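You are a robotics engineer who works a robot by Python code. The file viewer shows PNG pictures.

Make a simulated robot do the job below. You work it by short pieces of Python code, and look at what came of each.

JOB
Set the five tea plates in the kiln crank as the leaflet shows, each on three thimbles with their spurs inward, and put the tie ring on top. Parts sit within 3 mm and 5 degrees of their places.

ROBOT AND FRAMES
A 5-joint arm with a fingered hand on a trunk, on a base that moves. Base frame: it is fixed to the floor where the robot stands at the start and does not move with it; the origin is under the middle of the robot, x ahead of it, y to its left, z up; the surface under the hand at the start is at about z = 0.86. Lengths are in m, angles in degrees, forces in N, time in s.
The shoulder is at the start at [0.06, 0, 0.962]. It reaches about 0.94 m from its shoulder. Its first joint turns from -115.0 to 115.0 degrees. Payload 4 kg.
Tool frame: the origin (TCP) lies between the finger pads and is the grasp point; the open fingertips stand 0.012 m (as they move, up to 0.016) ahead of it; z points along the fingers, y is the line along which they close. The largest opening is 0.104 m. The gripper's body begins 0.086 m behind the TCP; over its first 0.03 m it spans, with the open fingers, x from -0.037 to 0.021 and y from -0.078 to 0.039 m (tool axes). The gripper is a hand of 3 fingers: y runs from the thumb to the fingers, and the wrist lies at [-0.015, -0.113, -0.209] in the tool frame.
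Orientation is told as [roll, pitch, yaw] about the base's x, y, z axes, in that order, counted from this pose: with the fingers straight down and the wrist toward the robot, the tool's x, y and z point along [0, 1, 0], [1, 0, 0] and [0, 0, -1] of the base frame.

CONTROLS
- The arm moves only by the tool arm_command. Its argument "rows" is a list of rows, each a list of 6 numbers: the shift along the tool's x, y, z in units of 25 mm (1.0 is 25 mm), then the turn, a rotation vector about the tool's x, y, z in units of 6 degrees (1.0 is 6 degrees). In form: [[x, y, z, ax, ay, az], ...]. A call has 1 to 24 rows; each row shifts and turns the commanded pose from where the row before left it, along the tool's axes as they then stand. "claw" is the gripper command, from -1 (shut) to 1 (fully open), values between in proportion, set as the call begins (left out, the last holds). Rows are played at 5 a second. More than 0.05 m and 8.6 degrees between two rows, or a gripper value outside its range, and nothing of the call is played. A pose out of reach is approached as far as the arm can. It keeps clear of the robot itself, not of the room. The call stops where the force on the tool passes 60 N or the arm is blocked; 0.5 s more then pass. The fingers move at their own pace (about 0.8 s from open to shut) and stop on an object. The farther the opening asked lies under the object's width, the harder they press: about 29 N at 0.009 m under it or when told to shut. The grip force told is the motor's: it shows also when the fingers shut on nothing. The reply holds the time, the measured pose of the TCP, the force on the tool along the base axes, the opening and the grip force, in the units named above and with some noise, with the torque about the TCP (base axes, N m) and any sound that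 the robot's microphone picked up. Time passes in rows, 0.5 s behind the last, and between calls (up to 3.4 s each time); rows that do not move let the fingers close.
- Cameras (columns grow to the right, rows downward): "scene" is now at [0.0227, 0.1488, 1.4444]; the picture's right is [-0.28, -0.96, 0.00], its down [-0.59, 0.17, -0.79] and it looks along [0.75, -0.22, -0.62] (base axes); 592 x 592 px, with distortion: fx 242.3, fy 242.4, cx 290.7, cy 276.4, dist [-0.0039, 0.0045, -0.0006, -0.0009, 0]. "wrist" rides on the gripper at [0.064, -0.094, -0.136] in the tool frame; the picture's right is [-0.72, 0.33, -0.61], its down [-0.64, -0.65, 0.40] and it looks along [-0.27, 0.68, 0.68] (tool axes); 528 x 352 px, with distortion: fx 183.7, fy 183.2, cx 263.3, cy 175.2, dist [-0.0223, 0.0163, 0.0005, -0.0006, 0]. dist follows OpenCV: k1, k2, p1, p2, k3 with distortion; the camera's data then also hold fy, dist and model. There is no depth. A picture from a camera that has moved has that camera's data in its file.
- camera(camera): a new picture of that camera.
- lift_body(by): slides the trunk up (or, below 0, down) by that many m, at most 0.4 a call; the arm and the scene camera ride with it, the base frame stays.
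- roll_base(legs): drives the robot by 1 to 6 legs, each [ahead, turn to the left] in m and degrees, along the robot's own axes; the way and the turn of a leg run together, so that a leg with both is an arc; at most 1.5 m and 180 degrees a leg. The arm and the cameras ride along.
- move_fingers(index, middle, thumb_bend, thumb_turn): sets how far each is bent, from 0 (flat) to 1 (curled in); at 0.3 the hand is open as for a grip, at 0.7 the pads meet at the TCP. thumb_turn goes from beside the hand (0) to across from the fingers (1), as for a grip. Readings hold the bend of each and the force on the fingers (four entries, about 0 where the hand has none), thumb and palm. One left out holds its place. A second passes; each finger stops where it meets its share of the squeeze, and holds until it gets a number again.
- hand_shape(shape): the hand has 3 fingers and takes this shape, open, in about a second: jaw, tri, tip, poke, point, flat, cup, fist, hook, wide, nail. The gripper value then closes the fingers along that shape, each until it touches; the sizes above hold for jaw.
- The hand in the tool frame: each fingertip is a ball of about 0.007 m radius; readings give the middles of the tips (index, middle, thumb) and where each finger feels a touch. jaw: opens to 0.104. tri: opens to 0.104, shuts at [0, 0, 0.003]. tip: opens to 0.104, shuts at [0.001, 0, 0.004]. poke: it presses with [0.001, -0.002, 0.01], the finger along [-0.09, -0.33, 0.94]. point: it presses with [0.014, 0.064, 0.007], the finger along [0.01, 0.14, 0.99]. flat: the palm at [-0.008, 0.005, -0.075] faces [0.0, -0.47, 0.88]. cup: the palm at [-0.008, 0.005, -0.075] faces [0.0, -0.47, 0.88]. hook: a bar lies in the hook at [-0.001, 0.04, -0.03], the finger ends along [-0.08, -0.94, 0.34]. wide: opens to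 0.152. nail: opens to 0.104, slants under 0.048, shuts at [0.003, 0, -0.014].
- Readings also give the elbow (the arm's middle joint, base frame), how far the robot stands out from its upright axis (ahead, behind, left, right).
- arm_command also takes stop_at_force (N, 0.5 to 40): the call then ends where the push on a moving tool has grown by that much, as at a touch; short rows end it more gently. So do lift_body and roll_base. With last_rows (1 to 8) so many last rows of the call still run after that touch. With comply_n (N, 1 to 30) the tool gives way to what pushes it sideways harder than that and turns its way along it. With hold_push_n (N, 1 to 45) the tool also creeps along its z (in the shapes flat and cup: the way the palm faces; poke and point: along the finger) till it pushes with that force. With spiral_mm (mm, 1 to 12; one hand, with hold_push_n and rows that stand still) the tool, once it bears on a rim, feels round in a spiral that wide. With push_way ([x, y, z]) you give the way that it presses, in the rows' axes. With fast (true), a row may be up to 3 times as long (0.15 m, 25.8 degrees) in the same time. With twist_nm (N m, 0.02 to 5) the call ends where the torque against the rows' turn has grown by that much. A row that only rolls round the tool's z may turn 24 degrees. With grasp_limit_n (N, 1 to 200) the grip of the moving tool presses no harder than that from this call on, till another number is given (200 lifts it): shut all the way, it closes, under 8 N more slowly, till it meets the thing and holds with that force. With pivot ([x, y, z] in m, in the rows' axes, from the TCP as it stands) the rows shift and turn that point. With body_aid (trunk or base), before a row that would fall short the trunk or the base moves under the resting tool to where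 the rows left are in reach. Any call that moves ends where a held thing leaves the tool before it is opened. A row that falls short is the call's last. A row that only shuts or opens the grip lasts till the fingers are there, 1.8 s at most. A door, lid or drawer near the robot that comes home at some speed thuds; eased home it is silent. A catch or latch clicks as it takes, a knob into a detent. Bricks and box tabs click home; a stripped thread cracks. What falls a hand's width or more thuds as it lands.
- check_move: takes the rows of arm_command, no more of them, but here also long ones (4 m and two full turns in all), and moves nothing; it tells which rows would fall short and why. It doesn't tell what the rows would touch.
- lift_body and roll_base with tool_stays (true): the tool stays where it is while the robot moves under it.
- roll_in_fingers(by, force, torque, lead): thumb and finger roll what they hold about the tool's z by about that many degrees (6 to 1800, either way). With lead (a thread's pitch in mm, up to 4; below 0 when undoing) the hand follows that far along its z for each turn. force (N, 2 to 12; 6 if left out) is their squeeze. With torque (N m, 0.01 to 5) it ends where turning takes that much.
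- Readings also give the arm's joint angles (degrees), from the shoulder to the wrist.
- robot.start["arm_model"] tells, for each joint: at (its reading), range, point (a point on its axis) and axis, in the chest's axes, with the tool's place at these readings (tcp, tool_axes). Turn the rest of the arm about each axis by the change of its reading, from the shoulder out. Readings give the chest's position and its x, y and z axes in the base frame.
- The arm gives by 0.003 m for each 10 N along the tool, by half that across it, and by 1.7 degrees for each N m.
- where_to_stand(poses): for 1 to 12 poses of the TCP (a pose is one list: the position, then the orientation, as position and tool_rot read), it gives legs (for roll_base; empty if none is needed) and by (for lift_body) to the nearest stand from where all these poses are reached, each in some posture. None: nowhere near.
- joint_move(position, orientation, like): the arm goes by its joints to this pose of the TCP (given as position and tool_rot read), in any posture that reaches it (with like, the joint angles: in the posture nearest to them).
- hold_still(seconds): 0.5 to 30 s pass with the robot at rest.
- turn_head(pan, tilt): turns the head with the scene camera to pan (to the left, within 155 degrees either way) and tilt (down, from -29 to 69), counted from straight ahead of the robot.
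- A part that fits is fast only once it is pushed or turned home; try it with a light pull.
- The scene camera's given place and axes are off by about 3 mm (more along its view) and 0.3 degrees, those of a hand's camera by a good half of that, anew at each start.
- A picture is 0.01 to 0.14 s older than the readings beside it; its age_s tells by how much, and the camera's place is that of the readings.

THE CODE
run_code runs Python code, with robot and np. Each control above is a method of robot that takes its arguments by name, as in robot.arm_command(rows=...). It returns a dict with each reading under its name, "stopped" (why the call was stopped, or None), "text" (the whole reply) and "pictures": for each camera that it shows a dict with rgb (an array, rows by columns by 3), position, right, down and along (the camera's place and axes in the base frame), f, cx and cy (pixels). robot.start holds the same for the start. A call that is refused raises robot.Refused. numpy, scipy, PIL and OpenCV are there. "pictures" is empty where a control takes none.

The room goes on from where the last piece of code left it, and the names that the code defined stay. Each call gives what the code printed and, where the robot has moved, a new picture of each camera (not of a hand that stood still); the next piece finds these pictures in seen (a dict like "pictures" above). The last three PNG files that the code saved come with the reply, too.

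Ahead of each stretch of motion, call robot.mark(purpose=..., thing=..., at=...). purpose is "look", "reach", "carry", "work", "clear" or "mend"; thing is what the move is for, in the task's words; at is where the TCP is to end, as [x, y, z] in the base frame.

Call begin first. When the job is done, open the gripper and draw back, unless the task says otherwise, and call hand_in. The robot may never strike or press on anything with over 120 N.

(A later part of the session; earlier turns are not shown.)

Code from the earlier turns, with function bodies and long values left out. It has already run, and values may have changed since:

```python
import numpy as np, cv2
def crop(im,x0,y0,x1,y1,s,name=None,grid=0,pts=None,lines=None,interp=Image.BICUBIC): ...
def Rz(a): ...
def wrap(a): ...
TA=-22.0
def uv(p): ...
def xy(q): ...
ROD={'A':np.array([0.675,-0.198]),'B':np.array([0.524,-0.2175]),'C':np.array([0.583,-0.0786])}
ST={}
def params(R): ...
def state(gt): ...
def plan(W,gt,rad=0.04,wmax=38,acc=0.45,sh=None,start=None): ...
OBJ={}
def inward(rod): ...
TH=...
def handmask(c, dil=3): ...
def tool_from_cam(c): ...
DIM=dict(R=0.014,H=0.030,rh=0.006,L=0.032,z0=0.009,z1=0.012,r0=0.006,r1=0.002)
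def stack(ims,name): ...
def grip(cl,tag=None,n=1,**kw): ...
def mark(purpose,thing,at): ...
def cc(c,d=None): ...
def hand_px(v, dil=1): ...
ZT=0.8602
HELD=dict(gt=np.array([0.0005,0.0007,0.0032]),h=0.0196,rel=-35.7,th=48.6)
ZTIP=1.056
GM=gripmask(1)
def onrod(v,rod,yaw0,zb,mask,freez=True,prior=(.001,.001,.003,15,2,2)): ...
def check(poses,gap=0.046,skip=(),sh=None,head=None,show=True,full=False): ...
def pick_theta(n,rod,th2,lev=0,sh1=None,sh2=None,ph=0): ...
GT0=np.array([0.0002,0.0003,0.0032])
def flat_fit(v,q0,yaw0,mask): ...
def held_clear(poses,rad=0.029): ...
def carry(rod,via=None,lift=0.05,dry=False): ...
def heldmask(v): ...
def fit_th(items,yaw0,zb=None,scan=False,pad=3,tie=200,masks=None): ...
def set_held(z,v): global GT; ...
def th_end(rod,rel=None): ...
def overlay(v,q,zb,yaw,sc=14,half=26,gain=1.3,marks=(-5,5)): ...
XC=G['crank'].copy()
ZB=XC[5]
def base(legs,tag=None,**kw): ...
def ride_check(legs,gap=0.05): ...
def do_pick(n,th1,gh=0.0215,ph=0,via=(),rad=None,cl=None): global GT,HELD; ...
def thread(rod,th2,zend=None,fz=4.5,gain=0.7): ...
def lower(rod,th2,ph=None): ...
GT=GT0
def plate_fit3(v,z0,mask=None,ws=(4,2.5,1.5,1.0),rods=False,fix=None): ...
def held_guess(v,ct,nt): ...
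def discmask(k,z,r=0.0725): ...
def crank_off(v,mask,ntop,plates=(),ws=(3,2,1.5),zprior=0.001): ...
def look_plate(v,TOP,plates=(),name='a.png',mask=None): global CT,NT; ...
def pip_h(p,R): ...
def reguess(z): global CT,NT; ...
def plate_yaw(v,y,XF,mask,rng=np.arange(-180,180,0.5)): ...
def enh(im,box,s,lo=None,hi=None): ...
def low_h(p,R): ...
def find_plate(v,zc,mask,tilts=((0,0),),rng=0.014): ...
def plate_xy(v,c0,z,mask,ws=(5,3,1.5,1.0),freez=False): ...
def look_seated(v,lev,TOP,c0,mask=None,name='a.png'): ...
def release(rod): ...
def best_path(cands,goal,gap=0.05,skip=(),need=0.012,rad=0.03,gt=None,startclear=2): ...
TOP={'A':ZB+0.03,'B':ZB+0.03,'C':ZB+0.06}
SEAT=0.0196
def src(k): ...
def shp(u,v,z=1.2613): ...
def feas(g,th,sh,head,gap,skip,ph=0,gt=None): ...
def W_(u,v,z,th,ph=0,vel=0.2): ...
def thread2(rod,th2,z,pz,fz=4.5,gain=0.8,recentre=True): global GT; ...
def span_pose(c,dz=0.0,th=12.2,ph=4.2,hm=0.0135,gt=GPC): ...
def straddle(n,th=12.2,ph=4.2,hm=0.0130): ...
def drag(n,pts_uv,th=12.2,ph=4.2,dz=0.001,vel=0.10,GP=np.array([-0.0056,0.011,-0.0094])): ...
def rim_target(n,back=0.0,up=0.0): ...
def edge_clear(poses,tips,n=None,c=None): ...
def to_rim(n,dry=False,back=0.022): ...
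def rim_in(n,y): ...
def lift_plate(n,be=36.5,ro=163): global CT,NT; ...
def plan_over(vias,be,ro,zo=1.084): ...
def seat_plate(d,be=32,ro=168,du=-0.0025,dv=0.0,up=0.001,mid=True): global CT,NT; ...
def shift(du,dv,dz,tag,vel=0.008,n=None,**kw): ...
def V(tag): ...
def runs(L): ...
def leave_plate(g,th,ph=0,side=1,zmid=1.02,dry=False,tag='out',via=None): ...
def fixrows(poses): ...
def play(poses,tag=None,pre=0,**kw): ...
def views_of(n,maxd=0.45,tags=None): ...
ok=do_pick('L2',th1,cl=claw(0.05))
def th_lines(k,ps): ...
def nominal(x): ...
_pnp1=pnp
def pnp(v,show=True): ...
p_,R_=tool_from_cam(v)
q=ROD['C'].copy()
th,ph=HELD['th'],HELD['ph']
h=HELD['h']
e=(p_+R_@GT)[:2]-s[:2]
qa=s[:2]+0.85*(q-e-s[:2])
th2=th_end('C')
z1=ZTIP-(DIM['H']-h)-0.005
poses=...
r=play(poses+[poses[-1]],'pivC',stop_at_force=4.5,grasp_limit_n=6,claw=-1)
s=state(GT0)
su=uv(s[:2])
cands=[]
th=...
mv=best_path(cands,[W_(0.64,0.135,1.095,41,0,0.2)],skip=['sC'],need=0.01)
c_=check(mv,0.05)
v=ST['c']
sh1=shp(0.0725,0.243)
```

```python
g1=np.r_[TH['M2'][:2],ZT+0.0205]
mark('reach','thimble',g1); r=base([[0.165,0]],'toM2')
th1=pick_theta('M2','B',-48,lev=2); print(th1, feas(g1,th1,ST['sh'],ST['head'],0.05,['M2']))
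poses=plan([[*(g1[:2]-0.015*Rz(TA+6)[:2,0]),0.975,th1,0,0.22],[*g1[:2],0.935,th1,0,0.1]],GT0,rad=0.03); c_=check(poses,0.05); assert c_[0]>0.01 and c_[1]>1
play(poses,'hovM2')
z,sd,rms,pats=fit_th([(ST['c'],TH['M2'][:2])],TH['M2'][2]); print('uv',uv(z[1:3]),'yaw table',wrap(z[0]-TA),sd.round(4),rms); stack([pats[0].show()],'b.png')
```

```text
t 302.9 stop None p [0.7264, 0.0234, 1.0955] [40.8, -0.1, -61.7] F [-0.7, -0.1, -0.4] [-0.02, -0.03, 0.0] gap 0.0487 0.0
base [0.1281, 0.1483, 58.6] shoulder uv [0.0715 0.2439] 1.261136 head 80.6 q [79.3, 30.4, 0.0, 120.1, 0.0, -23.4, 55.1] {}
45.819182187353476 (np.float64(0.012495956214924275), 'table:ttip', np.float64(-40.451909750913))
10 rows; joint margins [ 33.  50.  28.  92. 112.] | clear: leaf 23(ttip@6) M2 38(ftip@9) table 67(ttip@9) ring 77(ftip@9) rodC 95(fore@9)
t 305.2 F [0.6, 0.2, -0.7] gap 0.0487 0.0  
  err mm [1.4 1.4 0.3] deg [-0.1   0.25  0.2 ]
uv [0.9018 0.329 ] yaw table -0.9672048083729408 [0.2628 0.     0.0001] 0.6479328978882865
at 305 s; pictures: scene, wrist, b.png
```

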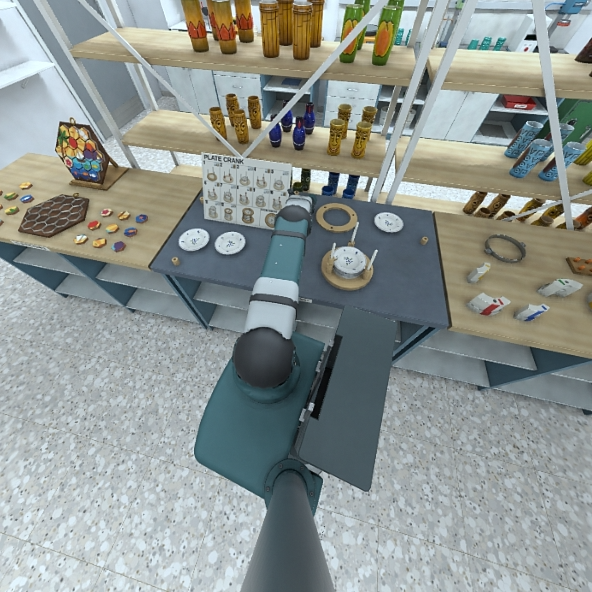

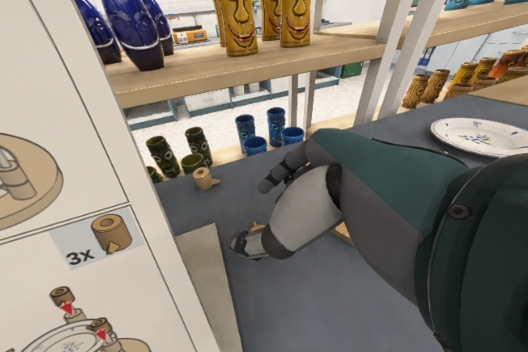

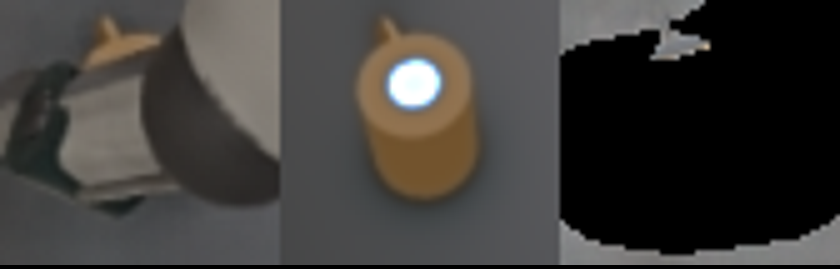

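```python
GF=6
def close_on(n,th1,gh=0.0215,ph=0):
    global HELD,GT
    for rep in range(2):
        v0=ST['c']; z0,sd0,rms,pt0=flat_fit(v0,TH[n][:2],TH[n][2],hand_px(v0)); g=ST['p']+ST['R']@GT0; d=z0[:2]-g[:2]; yw=params(ST['R'])[0]; off=Rz(-yw)[:2,:2]@d
        print(' before',z0,sd0[2].round(1),'off along/across mm',(off*1000).round(1),'h',round(g[2]-ZT,4),'rms',round(rms,1))
        if abs(off[1])<0.0022 and abs(off[0])<0.004 and abs(g[2]-ZT-gh)<0.0028: break
        if rep or np.linalg.norm(off)>0.007: print('NOT CENTRED'); stack([pt0.show()],'a.png'); return False
        TH[n][:2]=z0[:2]; play(plan([[*z0[:2],ZT+gh,th1,ph,0.03]],GT0),'at'+n)
    r=grip(-1,'grip'+n,grasp_limit_n=GF); v=ST['c']
    z,sd,rms,pt=flat_fit(v,(ST['p']+ST['R']@GT0)[:2],z0[2],GM); g=ST['p']+ST['R']@GT0; yw,th,ph_=params(ST['R'])
    GT=ST['R'].T@(np.r_[z[:2],g[2]]-ST['p']); HELD=dict(n=n,gt=GT,h=float(g[2]-ZT),rel=float(wrap(z[2]-yw)),th=float(th),ph=float(ph_) if ph else 0,rel0=float(wrap(z0[2]-yw)))
    print(' after',z,sd[2].round(1),round(rms,1),HELD); stack([pt0.show(),pt.show()],'b.png'); OBJ.pop(n,None); return True
ok=do_pick('M2',th1,gh=0.0205); print(ok, th_end('B') if ok else '')
```

```text
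5 rows; joint margins [ 34.  62.  34. 110. 112.] | clear: table 12(ttip@4) leaf 23(ttip@4) ring 33(palm@4) rodC 70(fore@4) sC 103(fore@4)
t 306.8 F [0.4, 0.4, -0.1] gap 0.0487 0.1  
  err mm [-0.6 -0.5  0.8] deg [ 0.12 -0.21 -0.25]
 before [  0.9598  -0.0319 -22.3873] 0.5 off along/across mm [-0.6  1.6] h 0.0214 rms 1.9
t 308.5 stop None p [0.9564, -0.0342, 0.8836] [46.0, -0.1, -62.6] F [-0.8, -0.2, 0.1] [-0.03, 0.02, 0.01] gap 0.0198 5.2
  tips [[0.0003, 0.0145, 0.0035], [-0.0084, -0.0029, -0.0514], [-0.0003, -0.021, 0.0033]] ff [5.8, 0.0, 0.1, 0.0, 5.9, 0.1]
 after [  0.9582  -0.0291 -33.9458] 1.2 2.5 {'n': 'M2', 'gt': array([ 0.0014, -0.0035,  0.0045]), 'h': 0.021038412874154977, 'rel': 28.659072045705358, 'th': 46.01017461520518, 'ph': 0, 'rel0': 40.217554740787705}
Traceback (most recent call last):
  File "code201", line 14, in <module>
    ok=do_pick('M2',th1,gh=0.0205); print(ok, th_end('B') if ok else '')
                                              ~~~~~~^^^^^
  File "code41", line 17, in th_end
    return th_for_yaw(np.r_[ROD[rod],0.9],inward(rod)-(HELD['rel'] if rel is None else rel),GT,ph=HELD['ph'])
ValueError: f(a) and f(b) must have different signs
at 308 s; pictures: scene, wrist, b.png
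```

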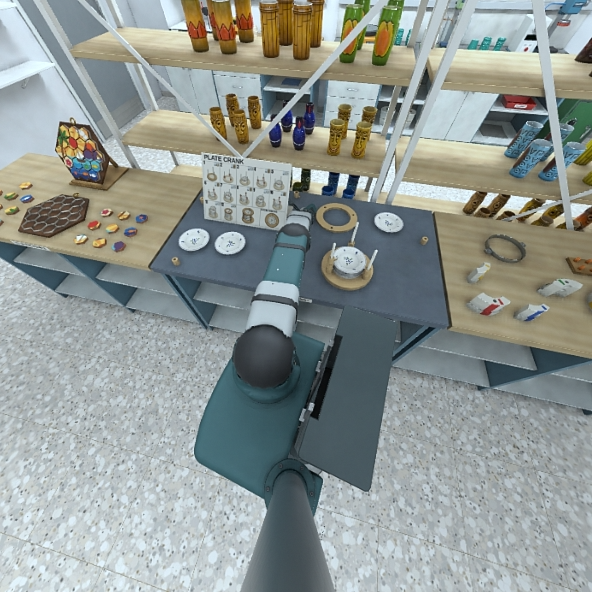

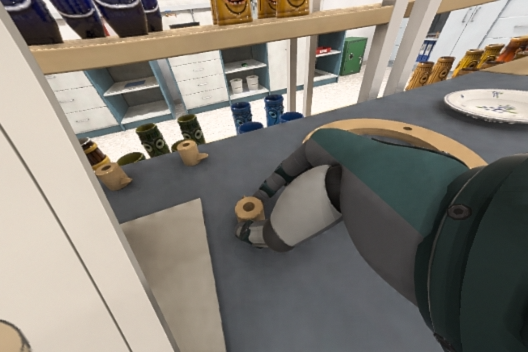

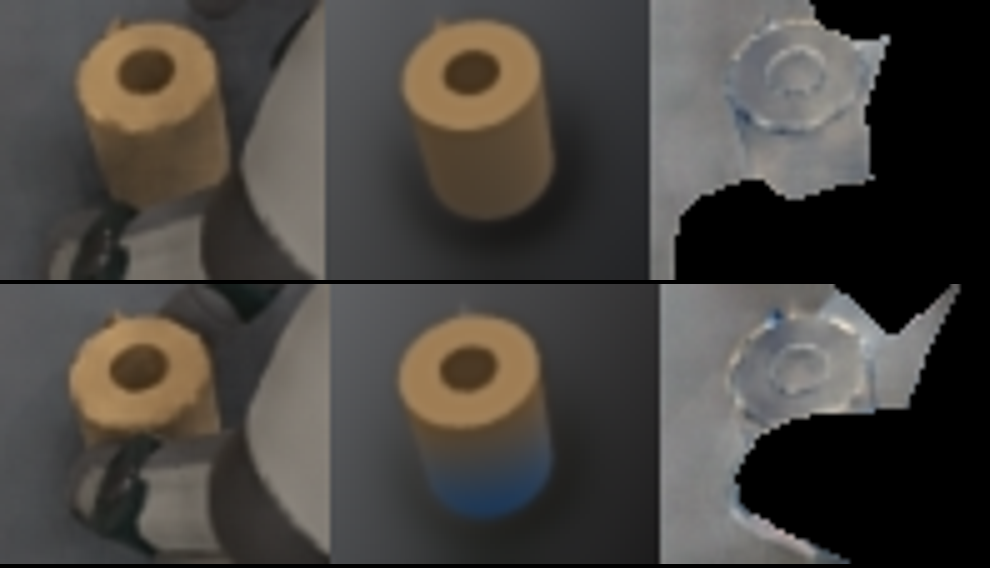

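```python
vM2=ST['c']; HELD['rel']=36.3; print(th_end('B'))
poses=carry('B',via=[[*xy([0.76,0.24]),1.10]],dry=True)
z=carry('B',via=[[*xy([0.76,0.24]),1.10]])
def show_held(views,box=(212,185,272,235),sc=12):
    stack([np.hstack([np.array(crop(np.clip(x['rgb']*1.4,0,255),*box,sc,grid=10,lines=L)) for L in ([],th_lines(cc(x),nominal(x)))]) for x in views],'b.png')
show_held([vM2,ST['c']],box=(222,185,282,235))
```

```text
-54.51789578689824
16 rows; joint margins [ -0.  44.  17.  80. 112.] | clear: table 22(ttip@0) rodB 23(ttip@15) leaf 35(ttip@0) ring 42(palm@0) rodA 50(ftip@10)
held (0.0193, 'leaf', 0)
16 rows; joint margins [ -0.  44.  17.  80. 112.] | clear: table 22(ttip@0) rodB 23(ttip@15) leaf 35(ttip@0) ring 42(palm@0) rodA 50(ftip@10)
held (0.0193, 'leaf', 0)
Traceback (most recent call last):
  File "code202", line 3, in <module>
    z=carry('B',via=[[*xy([0.76,0.24]),1.10]])
  File "code38", line 16, in carry
    assert c_[0]>0.004 and c_[1]>0.5 and hc[0]>0.008
           ^^^^^^^^^^^^^^^^^^^^^^^^^^^^^^^^^^^^^^^^^
AssertionError
at 308 s; pictures: none, as the robot has not moved
```

```python
s=state(GT); th=HELD['th']; su=uv(s[:2])
poses=plan([W_(su[0]-0.003,su[1]-0.003,s[2]+0.05,th,0,0.13),W_(0.74,0.30,1.07,th,0,0.2),W_(0.61,0.27,1.112,th,0,0.2)],GT,rad=[0.03,0.07,0]); c_=check(poses,0.026); print(held_clear(poses)); assert c_[0]>0.01 and c_[1]>1
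mark('carry','thimble',np.r_[ROD['B'],ZB+0.06+HELD['h']+0.003]); play(poses,'upM2'); v1=ST['c']
rc=ride_check([[0,-31]],0.026)
if rc[0]>0.025 and rc[1]>0.02:
    r=base([[0,-31]],'turnB2'); print(th_end('B')); z=carry('B',via=[],lift=0)
def show_held(views,box=(212,185,272,235),sc=9):
    stack([np.hstack([np.array(crop(np.clip(x['rgb']*1.3,0,255),*box,sc,grid=10,lines=L)) for L in ([],th_lines(cc(x),nominal(x)))]) for x in views],'b.png')
show_held([vM2,v1,ST['c']],box=(222,185,282,235))
```

```text
13 rows; joint margins [ 29.  41.  14.  82. 112.] | clear: table 21(ttip@0) leaf 35(ttip@0) ring 42(palm@0) rodC 72(fore@0) sC 108(fore@0)
(0.0195, 'leaf', 0)
t 311.5 F [1.3, 0.4, 0.0] gap 0.0197 6.6  
  err mm [-1.4 -0.6 -0.7] deg [-0.13  0.06 -0.03]
ride: arm (np.float64(0.047), 'rodB', 'ttip') base to uprights 0.068 end uv [0.0632 0.1855] shoulder [0.1007 0.2318] head 49.59999999999999 tcp [ 0.5707 -0.0285]
t 313.4 stop None p [0.5215, -0.2367, 1.1135] [45.8, -0.1, -98.1] F [-0.1, 0.2, -0.9] [-0.02, 0.01, 0.0] gap 0.0197 5.4
base [0.1301, 0.1451, 28.0] shoulder uv [0.102  0.2311] 1.261694 head 50.0 q [82.6, 23.0, 0.0, 133.7, 0.0, -32.9, 59.6] {}
-54.519031983563345
3 rows; joint margins [ 30.  41.  11.  76. 112.] | clear: rodB 23(ttip@2) rodC 122(thumb@2) sB 135(ttip@2) rodA 138(ttip@2) sC 157(ttip@2)
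held (0.0318, 'rodB', 0)
t 314.5 F [-0.4, -0.5, -0.5] gap 0.0197 6.5  
  err mm [0.1 0.1 1.2] deg [0.01 0.15 0.1 ]
pnp [ 0.3 -0.5  0.2  0.3 -0.5 -0.3] [(287, 0.21)]
in tool [ 0.0013 -0.0032  0.0047] rel 35.7 +- 0.8 yaw -61.9 tilt [1.4 1.5] rms 2.68
bottom-rod mm [-0.  -0.3] state-rod [ 0.5 -0.4] 1.0864340595322177
at 314 s; pictures: scene, wrist, a.png, b.png
```

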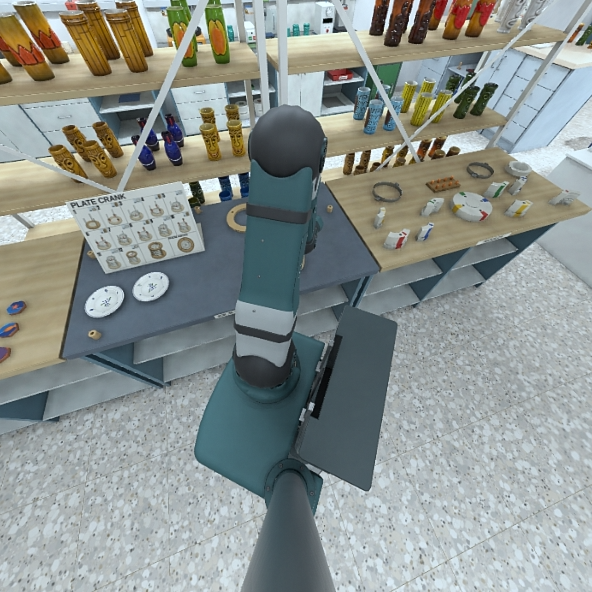

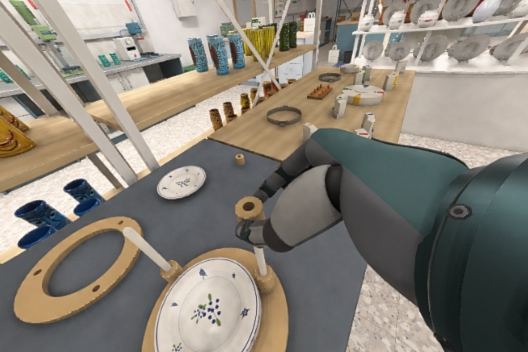

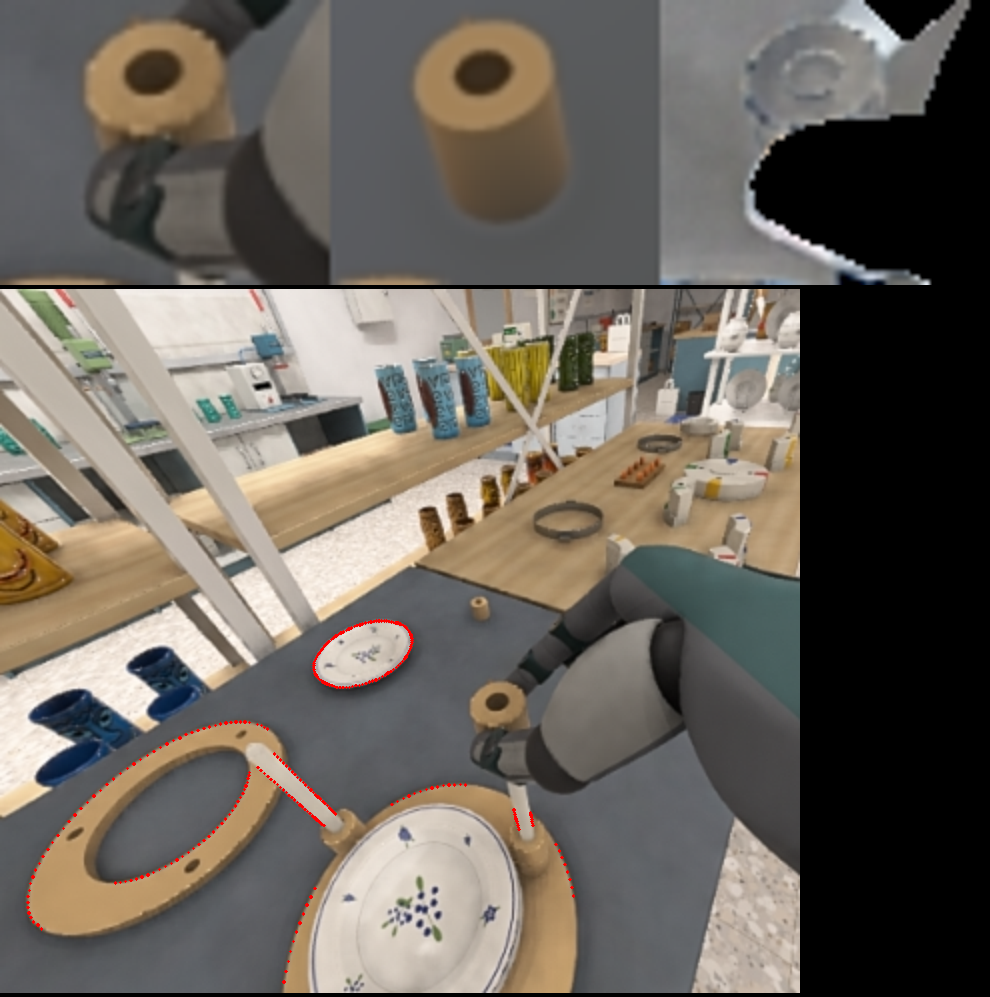

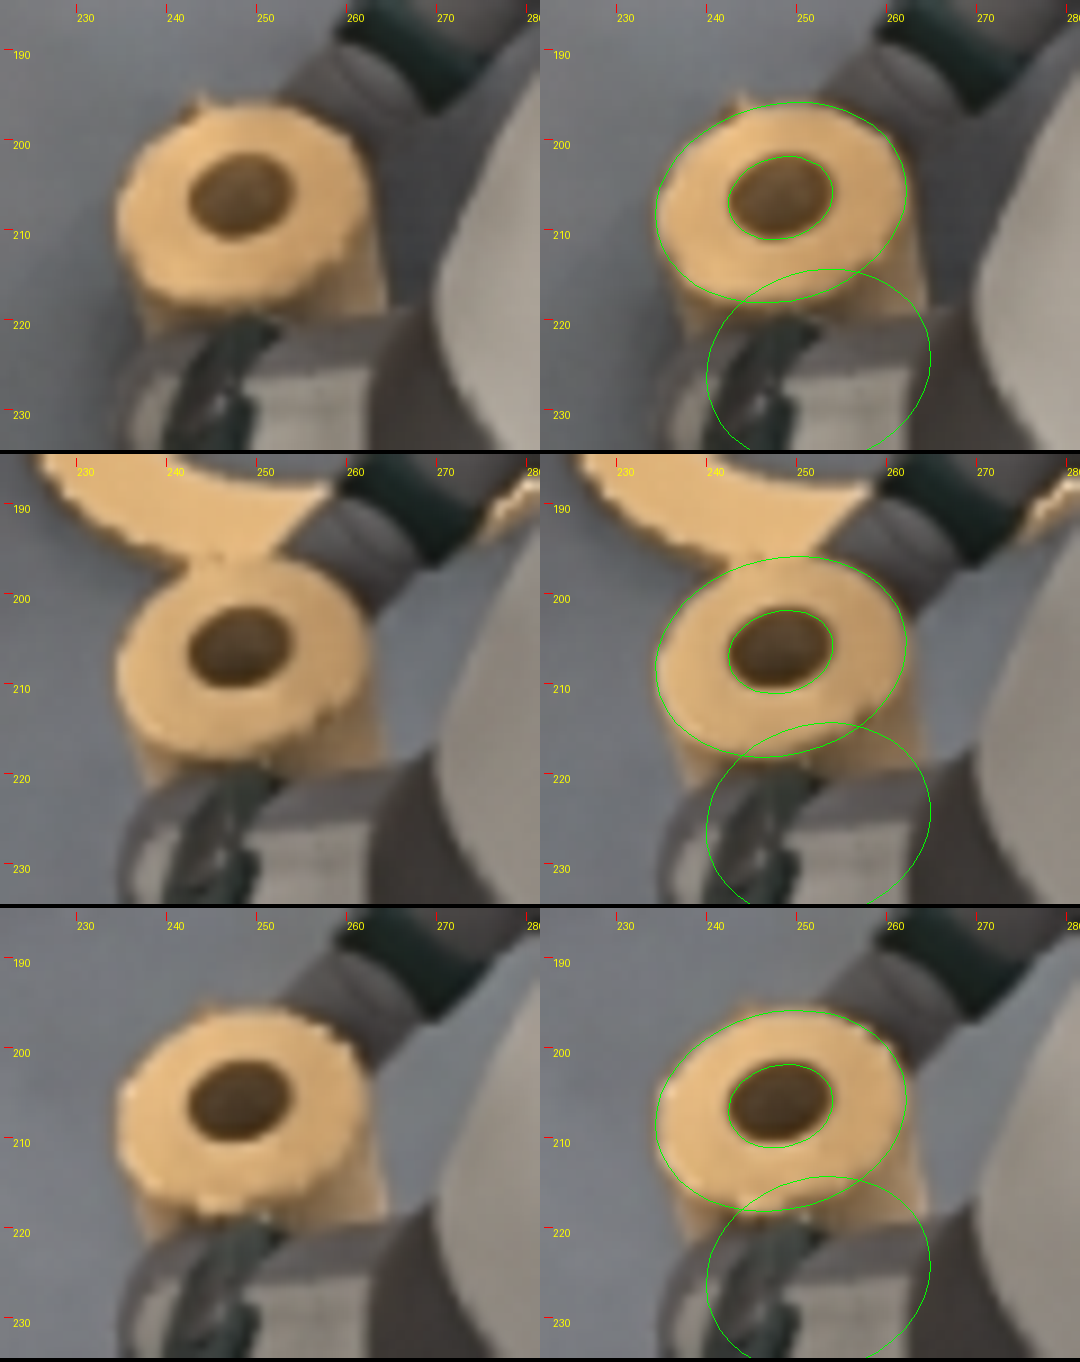

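```python
set_held(z,ST['c']); HELD['rel']=36.0; th2=th_end('B'); print(th2); z=thread('B',th2)
```

```text
held [ 0.0015 -0.0032  0.0046] 0.0213 35.7
-55.330282035872585
39 rows; joint margins [ 30.  45.  11.  62. 105.] | clear: rodB 15(mid@32) rodC 52(palm@38) rodA 81(finger@32) sC 101(finger@38) pl 117(ftip@38)
t 319.1 F [-0.2, -0.9, -0.4] gap 0.0196 5.8  
t 323.3 F [0.74, -0.12, 0.09] gap 0.019 6.2  
  err mm [ 1.3 -0.5 -1.2] deg [ 0.08  0.02 -0.02]
pnp [-1.   0.1  0.5 -0.9 -0.1  1.2] [(284, 0.25)]
state-rod [ 0.4 -0.6] [  1.0338 -55.3007   0.0122] ff [6.3, 0.0, 0.0, 0.0, 5.6, 0.1] yaw err by rel 0.0
in tool [-0.0005 -0.002   0.0039] rel 37.7 +- 1.9 yaw 39.5 tilt [-4.   0.6] rms 5.05
yaw err 1.8 off [ 1.6 -1.2]
at 323 s; pictures: scene, wrist, a.png
```

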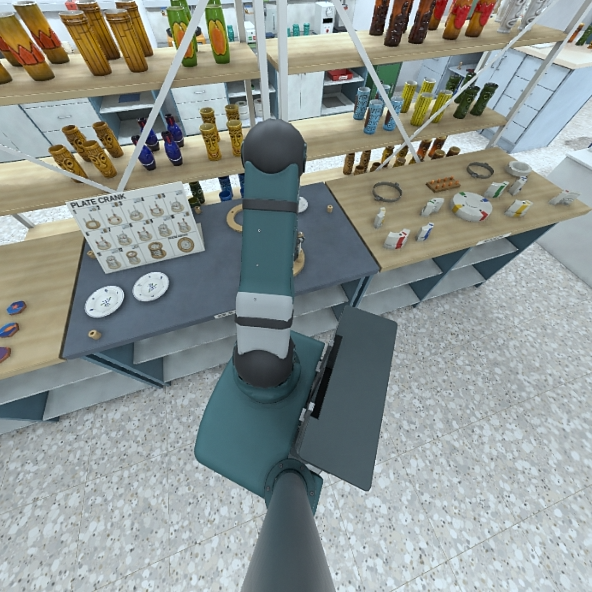

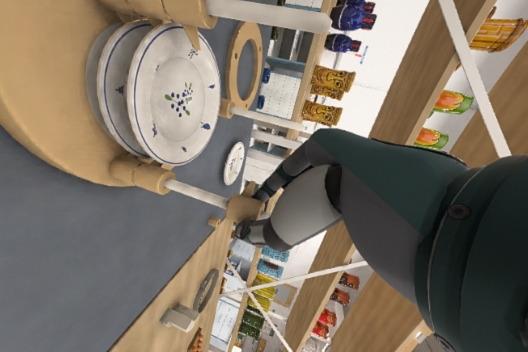

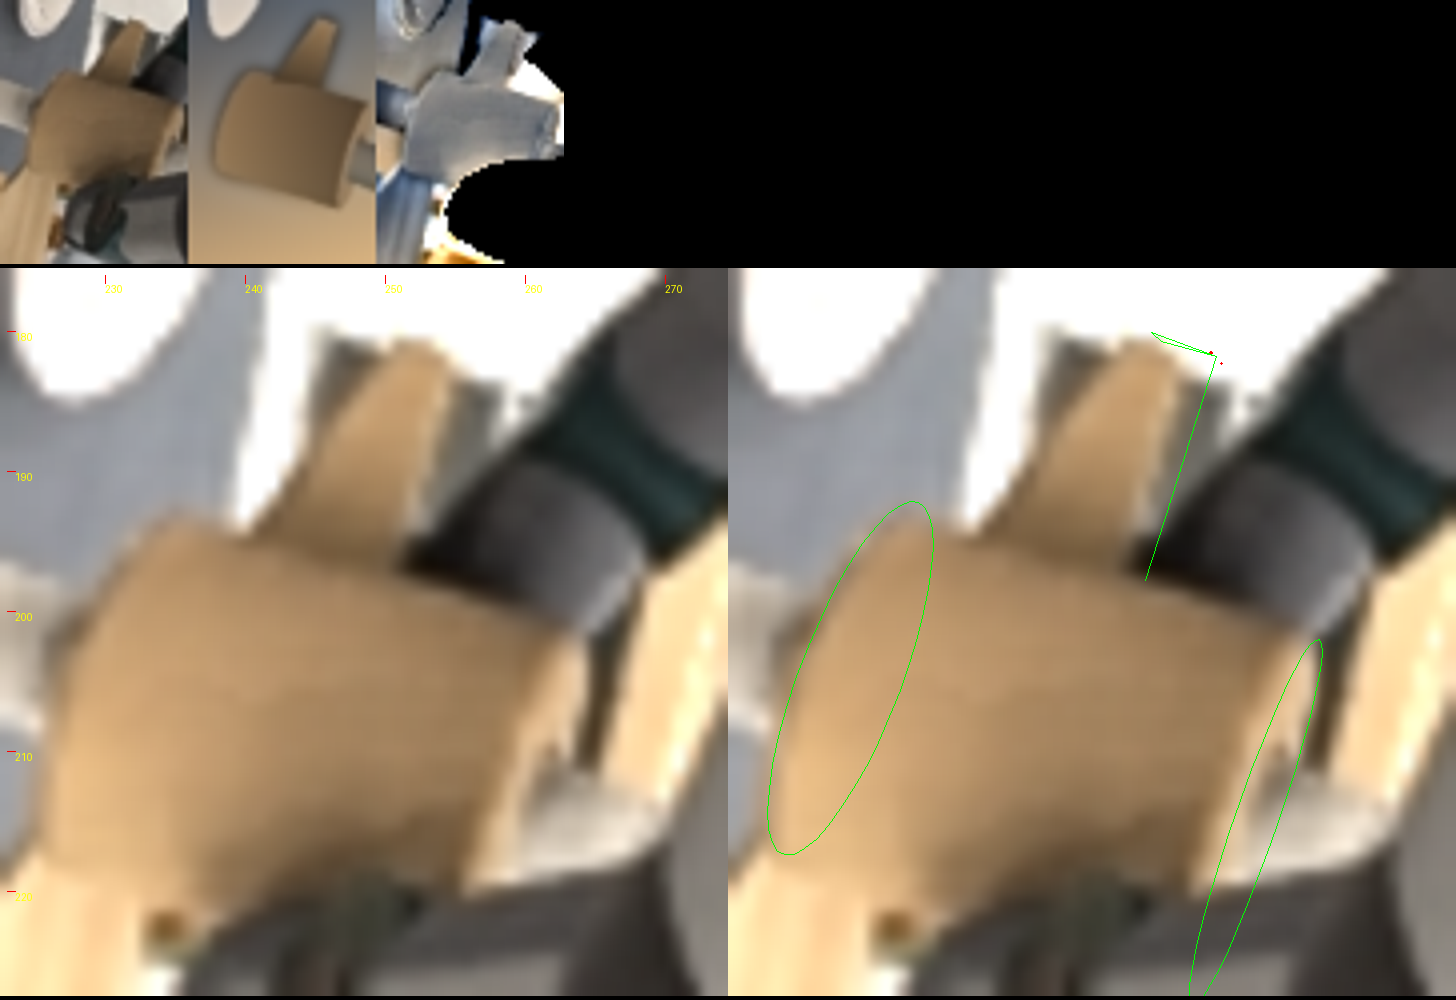

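```python
v=ST['c']; set_held(np.array([*ROD['B'],z[2],inward('B')+0.4]),v); print(th_end('B')); z=lower('B',th_end('B'))
```

```text
held [ 0.0004 -0.0036  0.003 ] 0.0211 36.4
-54.48678567243333
6 rows; joint margins [ 38.  56.  13.  55. 105.] | clear: rodB 14(mid@4) rodC 48(palm@2) pl 50(ftip@5) sC 53(palm@5) crank 79(ttip@5)
t 325.0 F [0.3, -0.1, -0.6] gap 0.0193 5.8  
  err mm [ 0.9 -0.7  1.5] deg [-0.03 -0.28 -0.  ]
t 326.4 F [0.9, 0.1, 0.4] gap 0.0193 6.6 STOP stopped in row 5: the force on the tool changed by as much as was aske 
  err mm [-0.5 -0.   5. ] deg [-0.07 -0.28 -0.18]
pnp [ 0.2 -0.3  0.2 -0.4  0.1  1.2] [(102, 0.54)]
seat: state-rod [-0.2 -0.4] z-zs mm 0.2 [-54.5845  -0.2764] yaw err by rel -0.1
B off mm [-0.7  1. ] zb 0.9419 yaw err -5.6 +- 2.4 tilt [-0.5 -0.4] rms 4.76
at 326 s; pictures: scene, wrist, a.png
```

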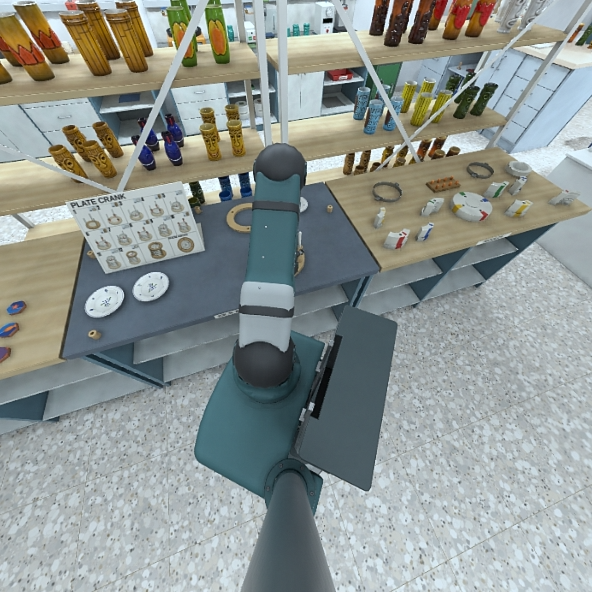

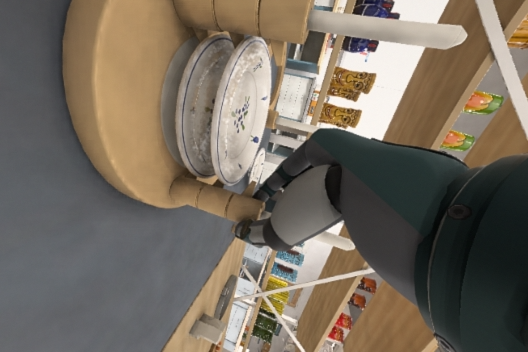

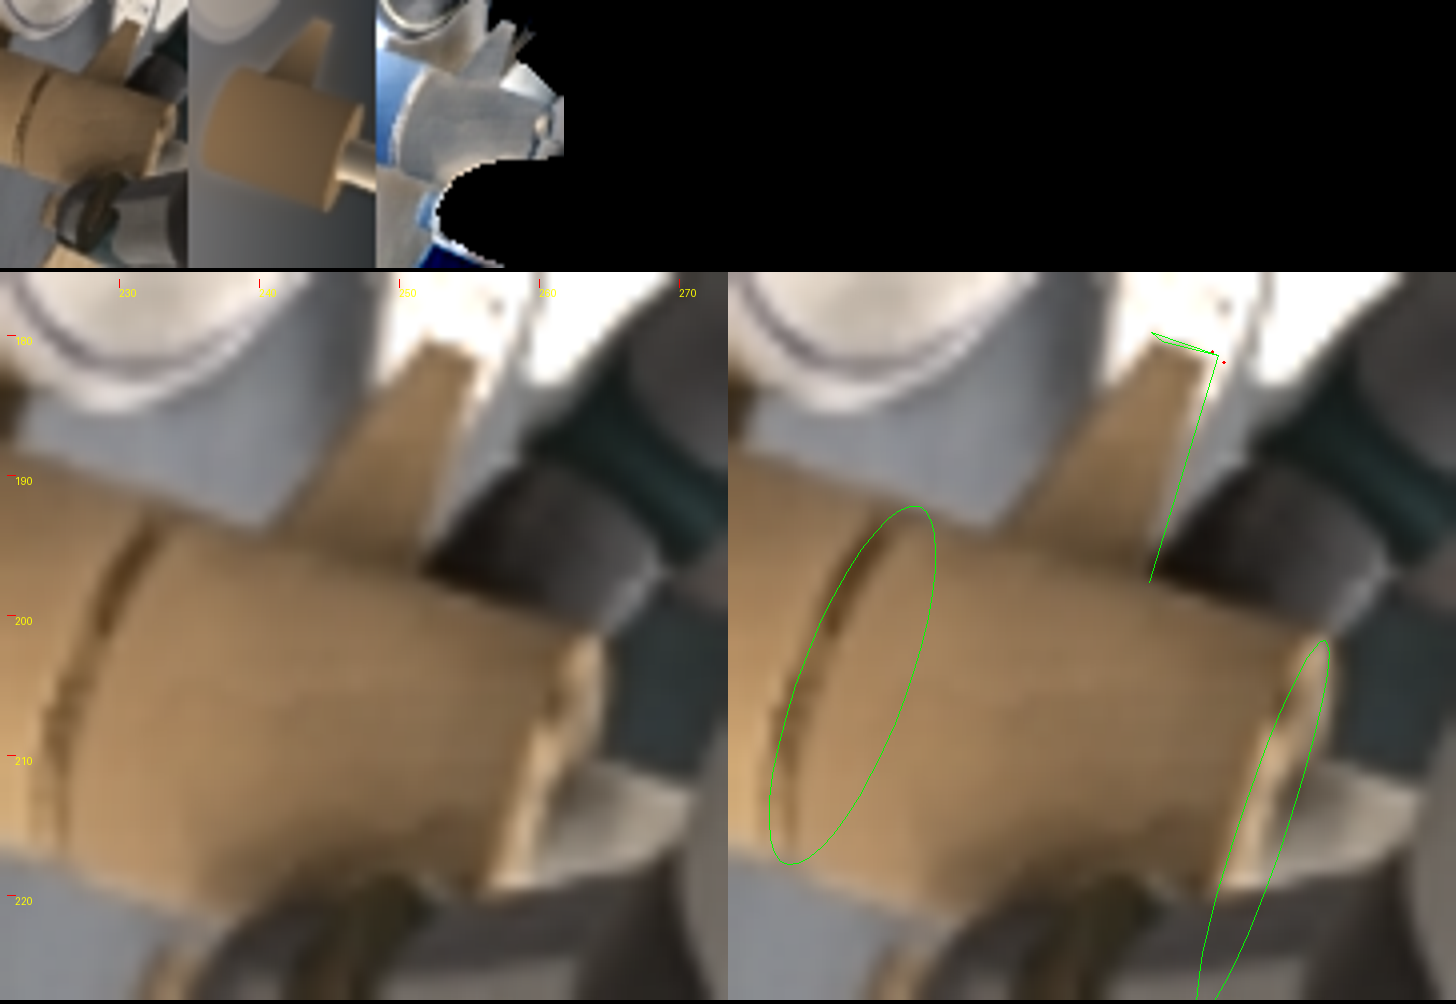

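```python
release('B'); TOP['B']=ZB+0.09
s=state(GT0); su=uv(s[:2]); cands=[]
for du in (-0.012,-0.005,0.002):
  for dv in (-0.004,0.004,0.01):
    for th in (-52,-45):
      for t2 in (-40,-30):
        cands.append([W_(su[0]+du,su[1]+dv,s[2]+0.045,th,0,0.12),W_(su[0]+du,su[1]+dv,1.075,t2,0,0.2)])
mv=best_path(cands,[W_(0.60,0.015,1.088,-5,0,0.2)],skip=['sB'],need=0.012); c_=check(mv,0.05); assert c_[0]>0.005 and c_[1]>1
mark('clear','thimble',mv[-1][0]); play(mv,'outB2')
v=ST['c']; v['use']=['ring','P5']; v['mask']=handmask(v,4); M=pnp(v); stack([overlay(v,ROD[k],ZB+0.06,inward(k),sc=14,half=22) for k in 'BC'],'a.png')
z,pt=onrod(v,'B',inward('B'),ZB+0.06,hand_px(v),prior=(.0006,.0006,.001,8,.5,.5))
```

```text
gap 0.0501 [0.0, 0.1, 0.0, 0.0, 0.0, 0.0]
best 15.4 ('rodB', 'mid') 11 rows [([0.566, 0.002], [1.008, -45.0, 0.0]), ([0.566, 0.002], [1.075, -30.0, 0.0])]
11 rows; joint margins [ 38.  41.  15.  56. 107.] | clear: sB 8(ttip@0) rodB 15(mid@0) rodC 47(palm@1) pl 52(ftip@0) sC 55(palm@0)
t 330.4 F [-0.4, 0.5, -0.4] gap 0.0502 0.0  
  err mm [ 1.4 -0.1 -0.6] deg [0.31 0.32 0.12]
pnp [-0.2  0.5 -0.6 -1.7 -1.9 -0.1] [(399, 0.27)]
B off mm [-0.6  1. ] zb 0.9413 yaw err -4.3 +- 0.7 tilt [ 0.6 -0.3] rms 4.11
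at 330 s; pictures: scene, wrist, a.png
```

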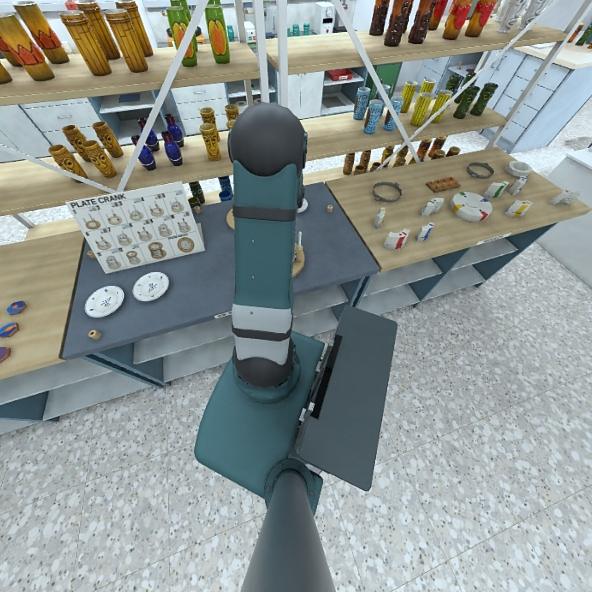

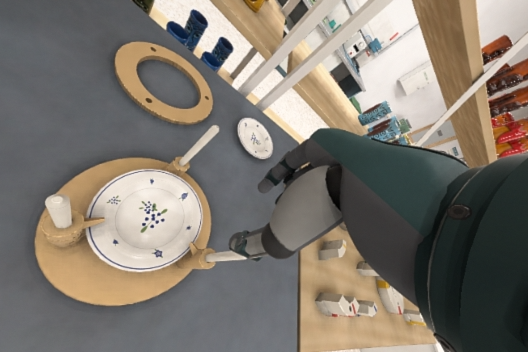

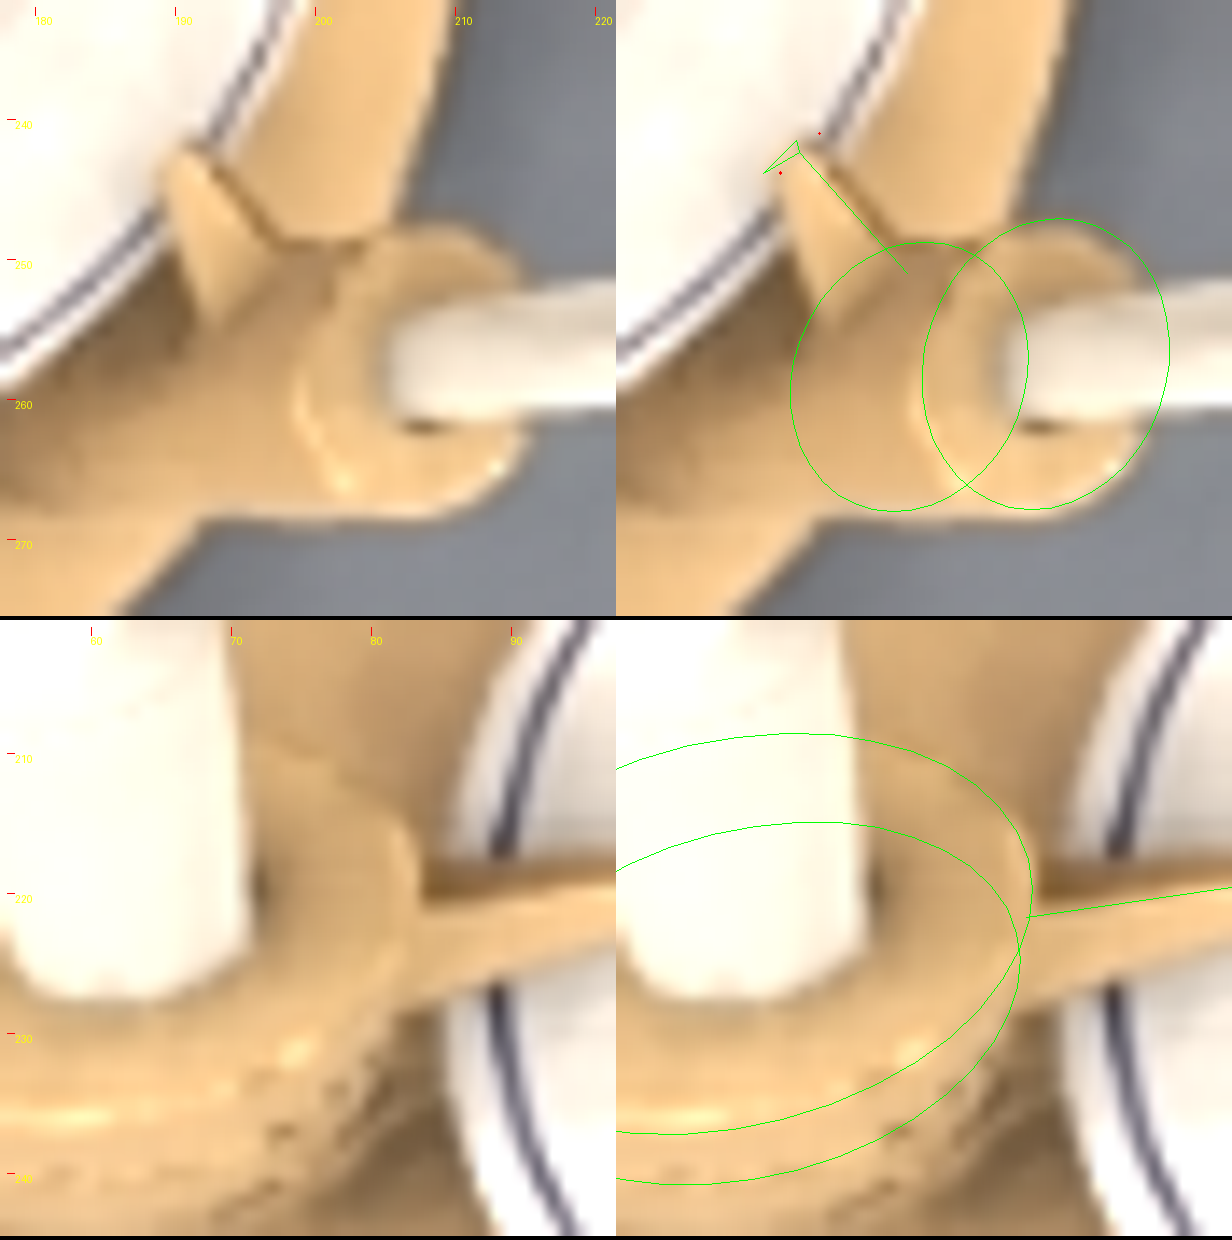

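```python
q=ROD['B']; g=np.r_[q,ZB+0.06+0.022]; print([ (t,)+tuple(feas(g,t,ST['sh'],ST['head'],0.05,['sB'])) for t in (26,30,34)])
qu=uv(q); cands=[]
for du in (-0.006,0,0.006):
  for dv in (-0.012,-0.005,0.0):
    cands.append([W_(qu[0]+du,qu[1]+dv,1.078,31,0,0.15),W_(qu[0]+du*0.5,qu[1]+dv*0.5,1.0,32,0,0.15)])
mv=best_path(cands,[[*g,32,0,0.06]],skip=['sB'],need=0.012); c_=check(mv,0.05); assert c_[0]>0.004 and c_[1]>1
mark('mend','thimble',mv[-1][0]); play(mv,'reB')
v=ST['c']; v['use']=['ring','P5']; v['mask']=handmask(v,4); M=pnp(v); print('pinch-rod mm',(Rz(-params(ST['R'])[0])[:2,:2]@(state(GT0)[:2]-q)*1000).round(1),state(GT0)[2]-ZB-0.06)
z,pt=onrod(v,'B',inward('B')-3,ZB+0.06,hand_px(v),prior=(.0006,.0006,.001,8,.5,.5)); stack([pt.show(),overlay(v,q,ZB+0.06,inward('B'))],'a.png')
```

```text
[(26, np.float64(0.012384620185715822), 'rodB:mid', np.float64(-61.240675134680544)), (30, np.float64(0.014617971085498982), 'rodB:mid', np.float64(-64.77887316582095)), (34, np.float64(0.016712977897045456), 'rodB:mid', np.float64(-67.91655126301698))]
best 15.7 ('rodB', 'mid') 15 rows [([0.562, -0.014], [1.078, 31.0, 0.0]), ([0.565, -0.011], [1.0, 32.0, 0.0])]
15 rows; joint margins [ 30.  41.  17.  77. 126.] | clear: sB 10(ftip@14) rodB 16(mid@14) pl 45(ttip@14) crank 74(ttip@14) rodA 84(ftip@0)
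t 333.9 F [-0.3, 0.7, -0.2] gap 0.0502 0.2  
  err mm [ 0.4 -0.6  1.7] deg [-0.09 -0.01 -0.03]
pnp [-0.4 -0.3 -0.3  0.6 -0.6 -0.3] [(247, 0.29)]
pinch-rod mm [0.9 0. ] 0.02337112785136425
B off mm [-0.3 -0.1] zb 0.9411 yaw err 0.8 +- 0.5 tilt [ 0.4 -0.1] rms 2.97
at 334 s; pictures: scene, wrist, a.png
```

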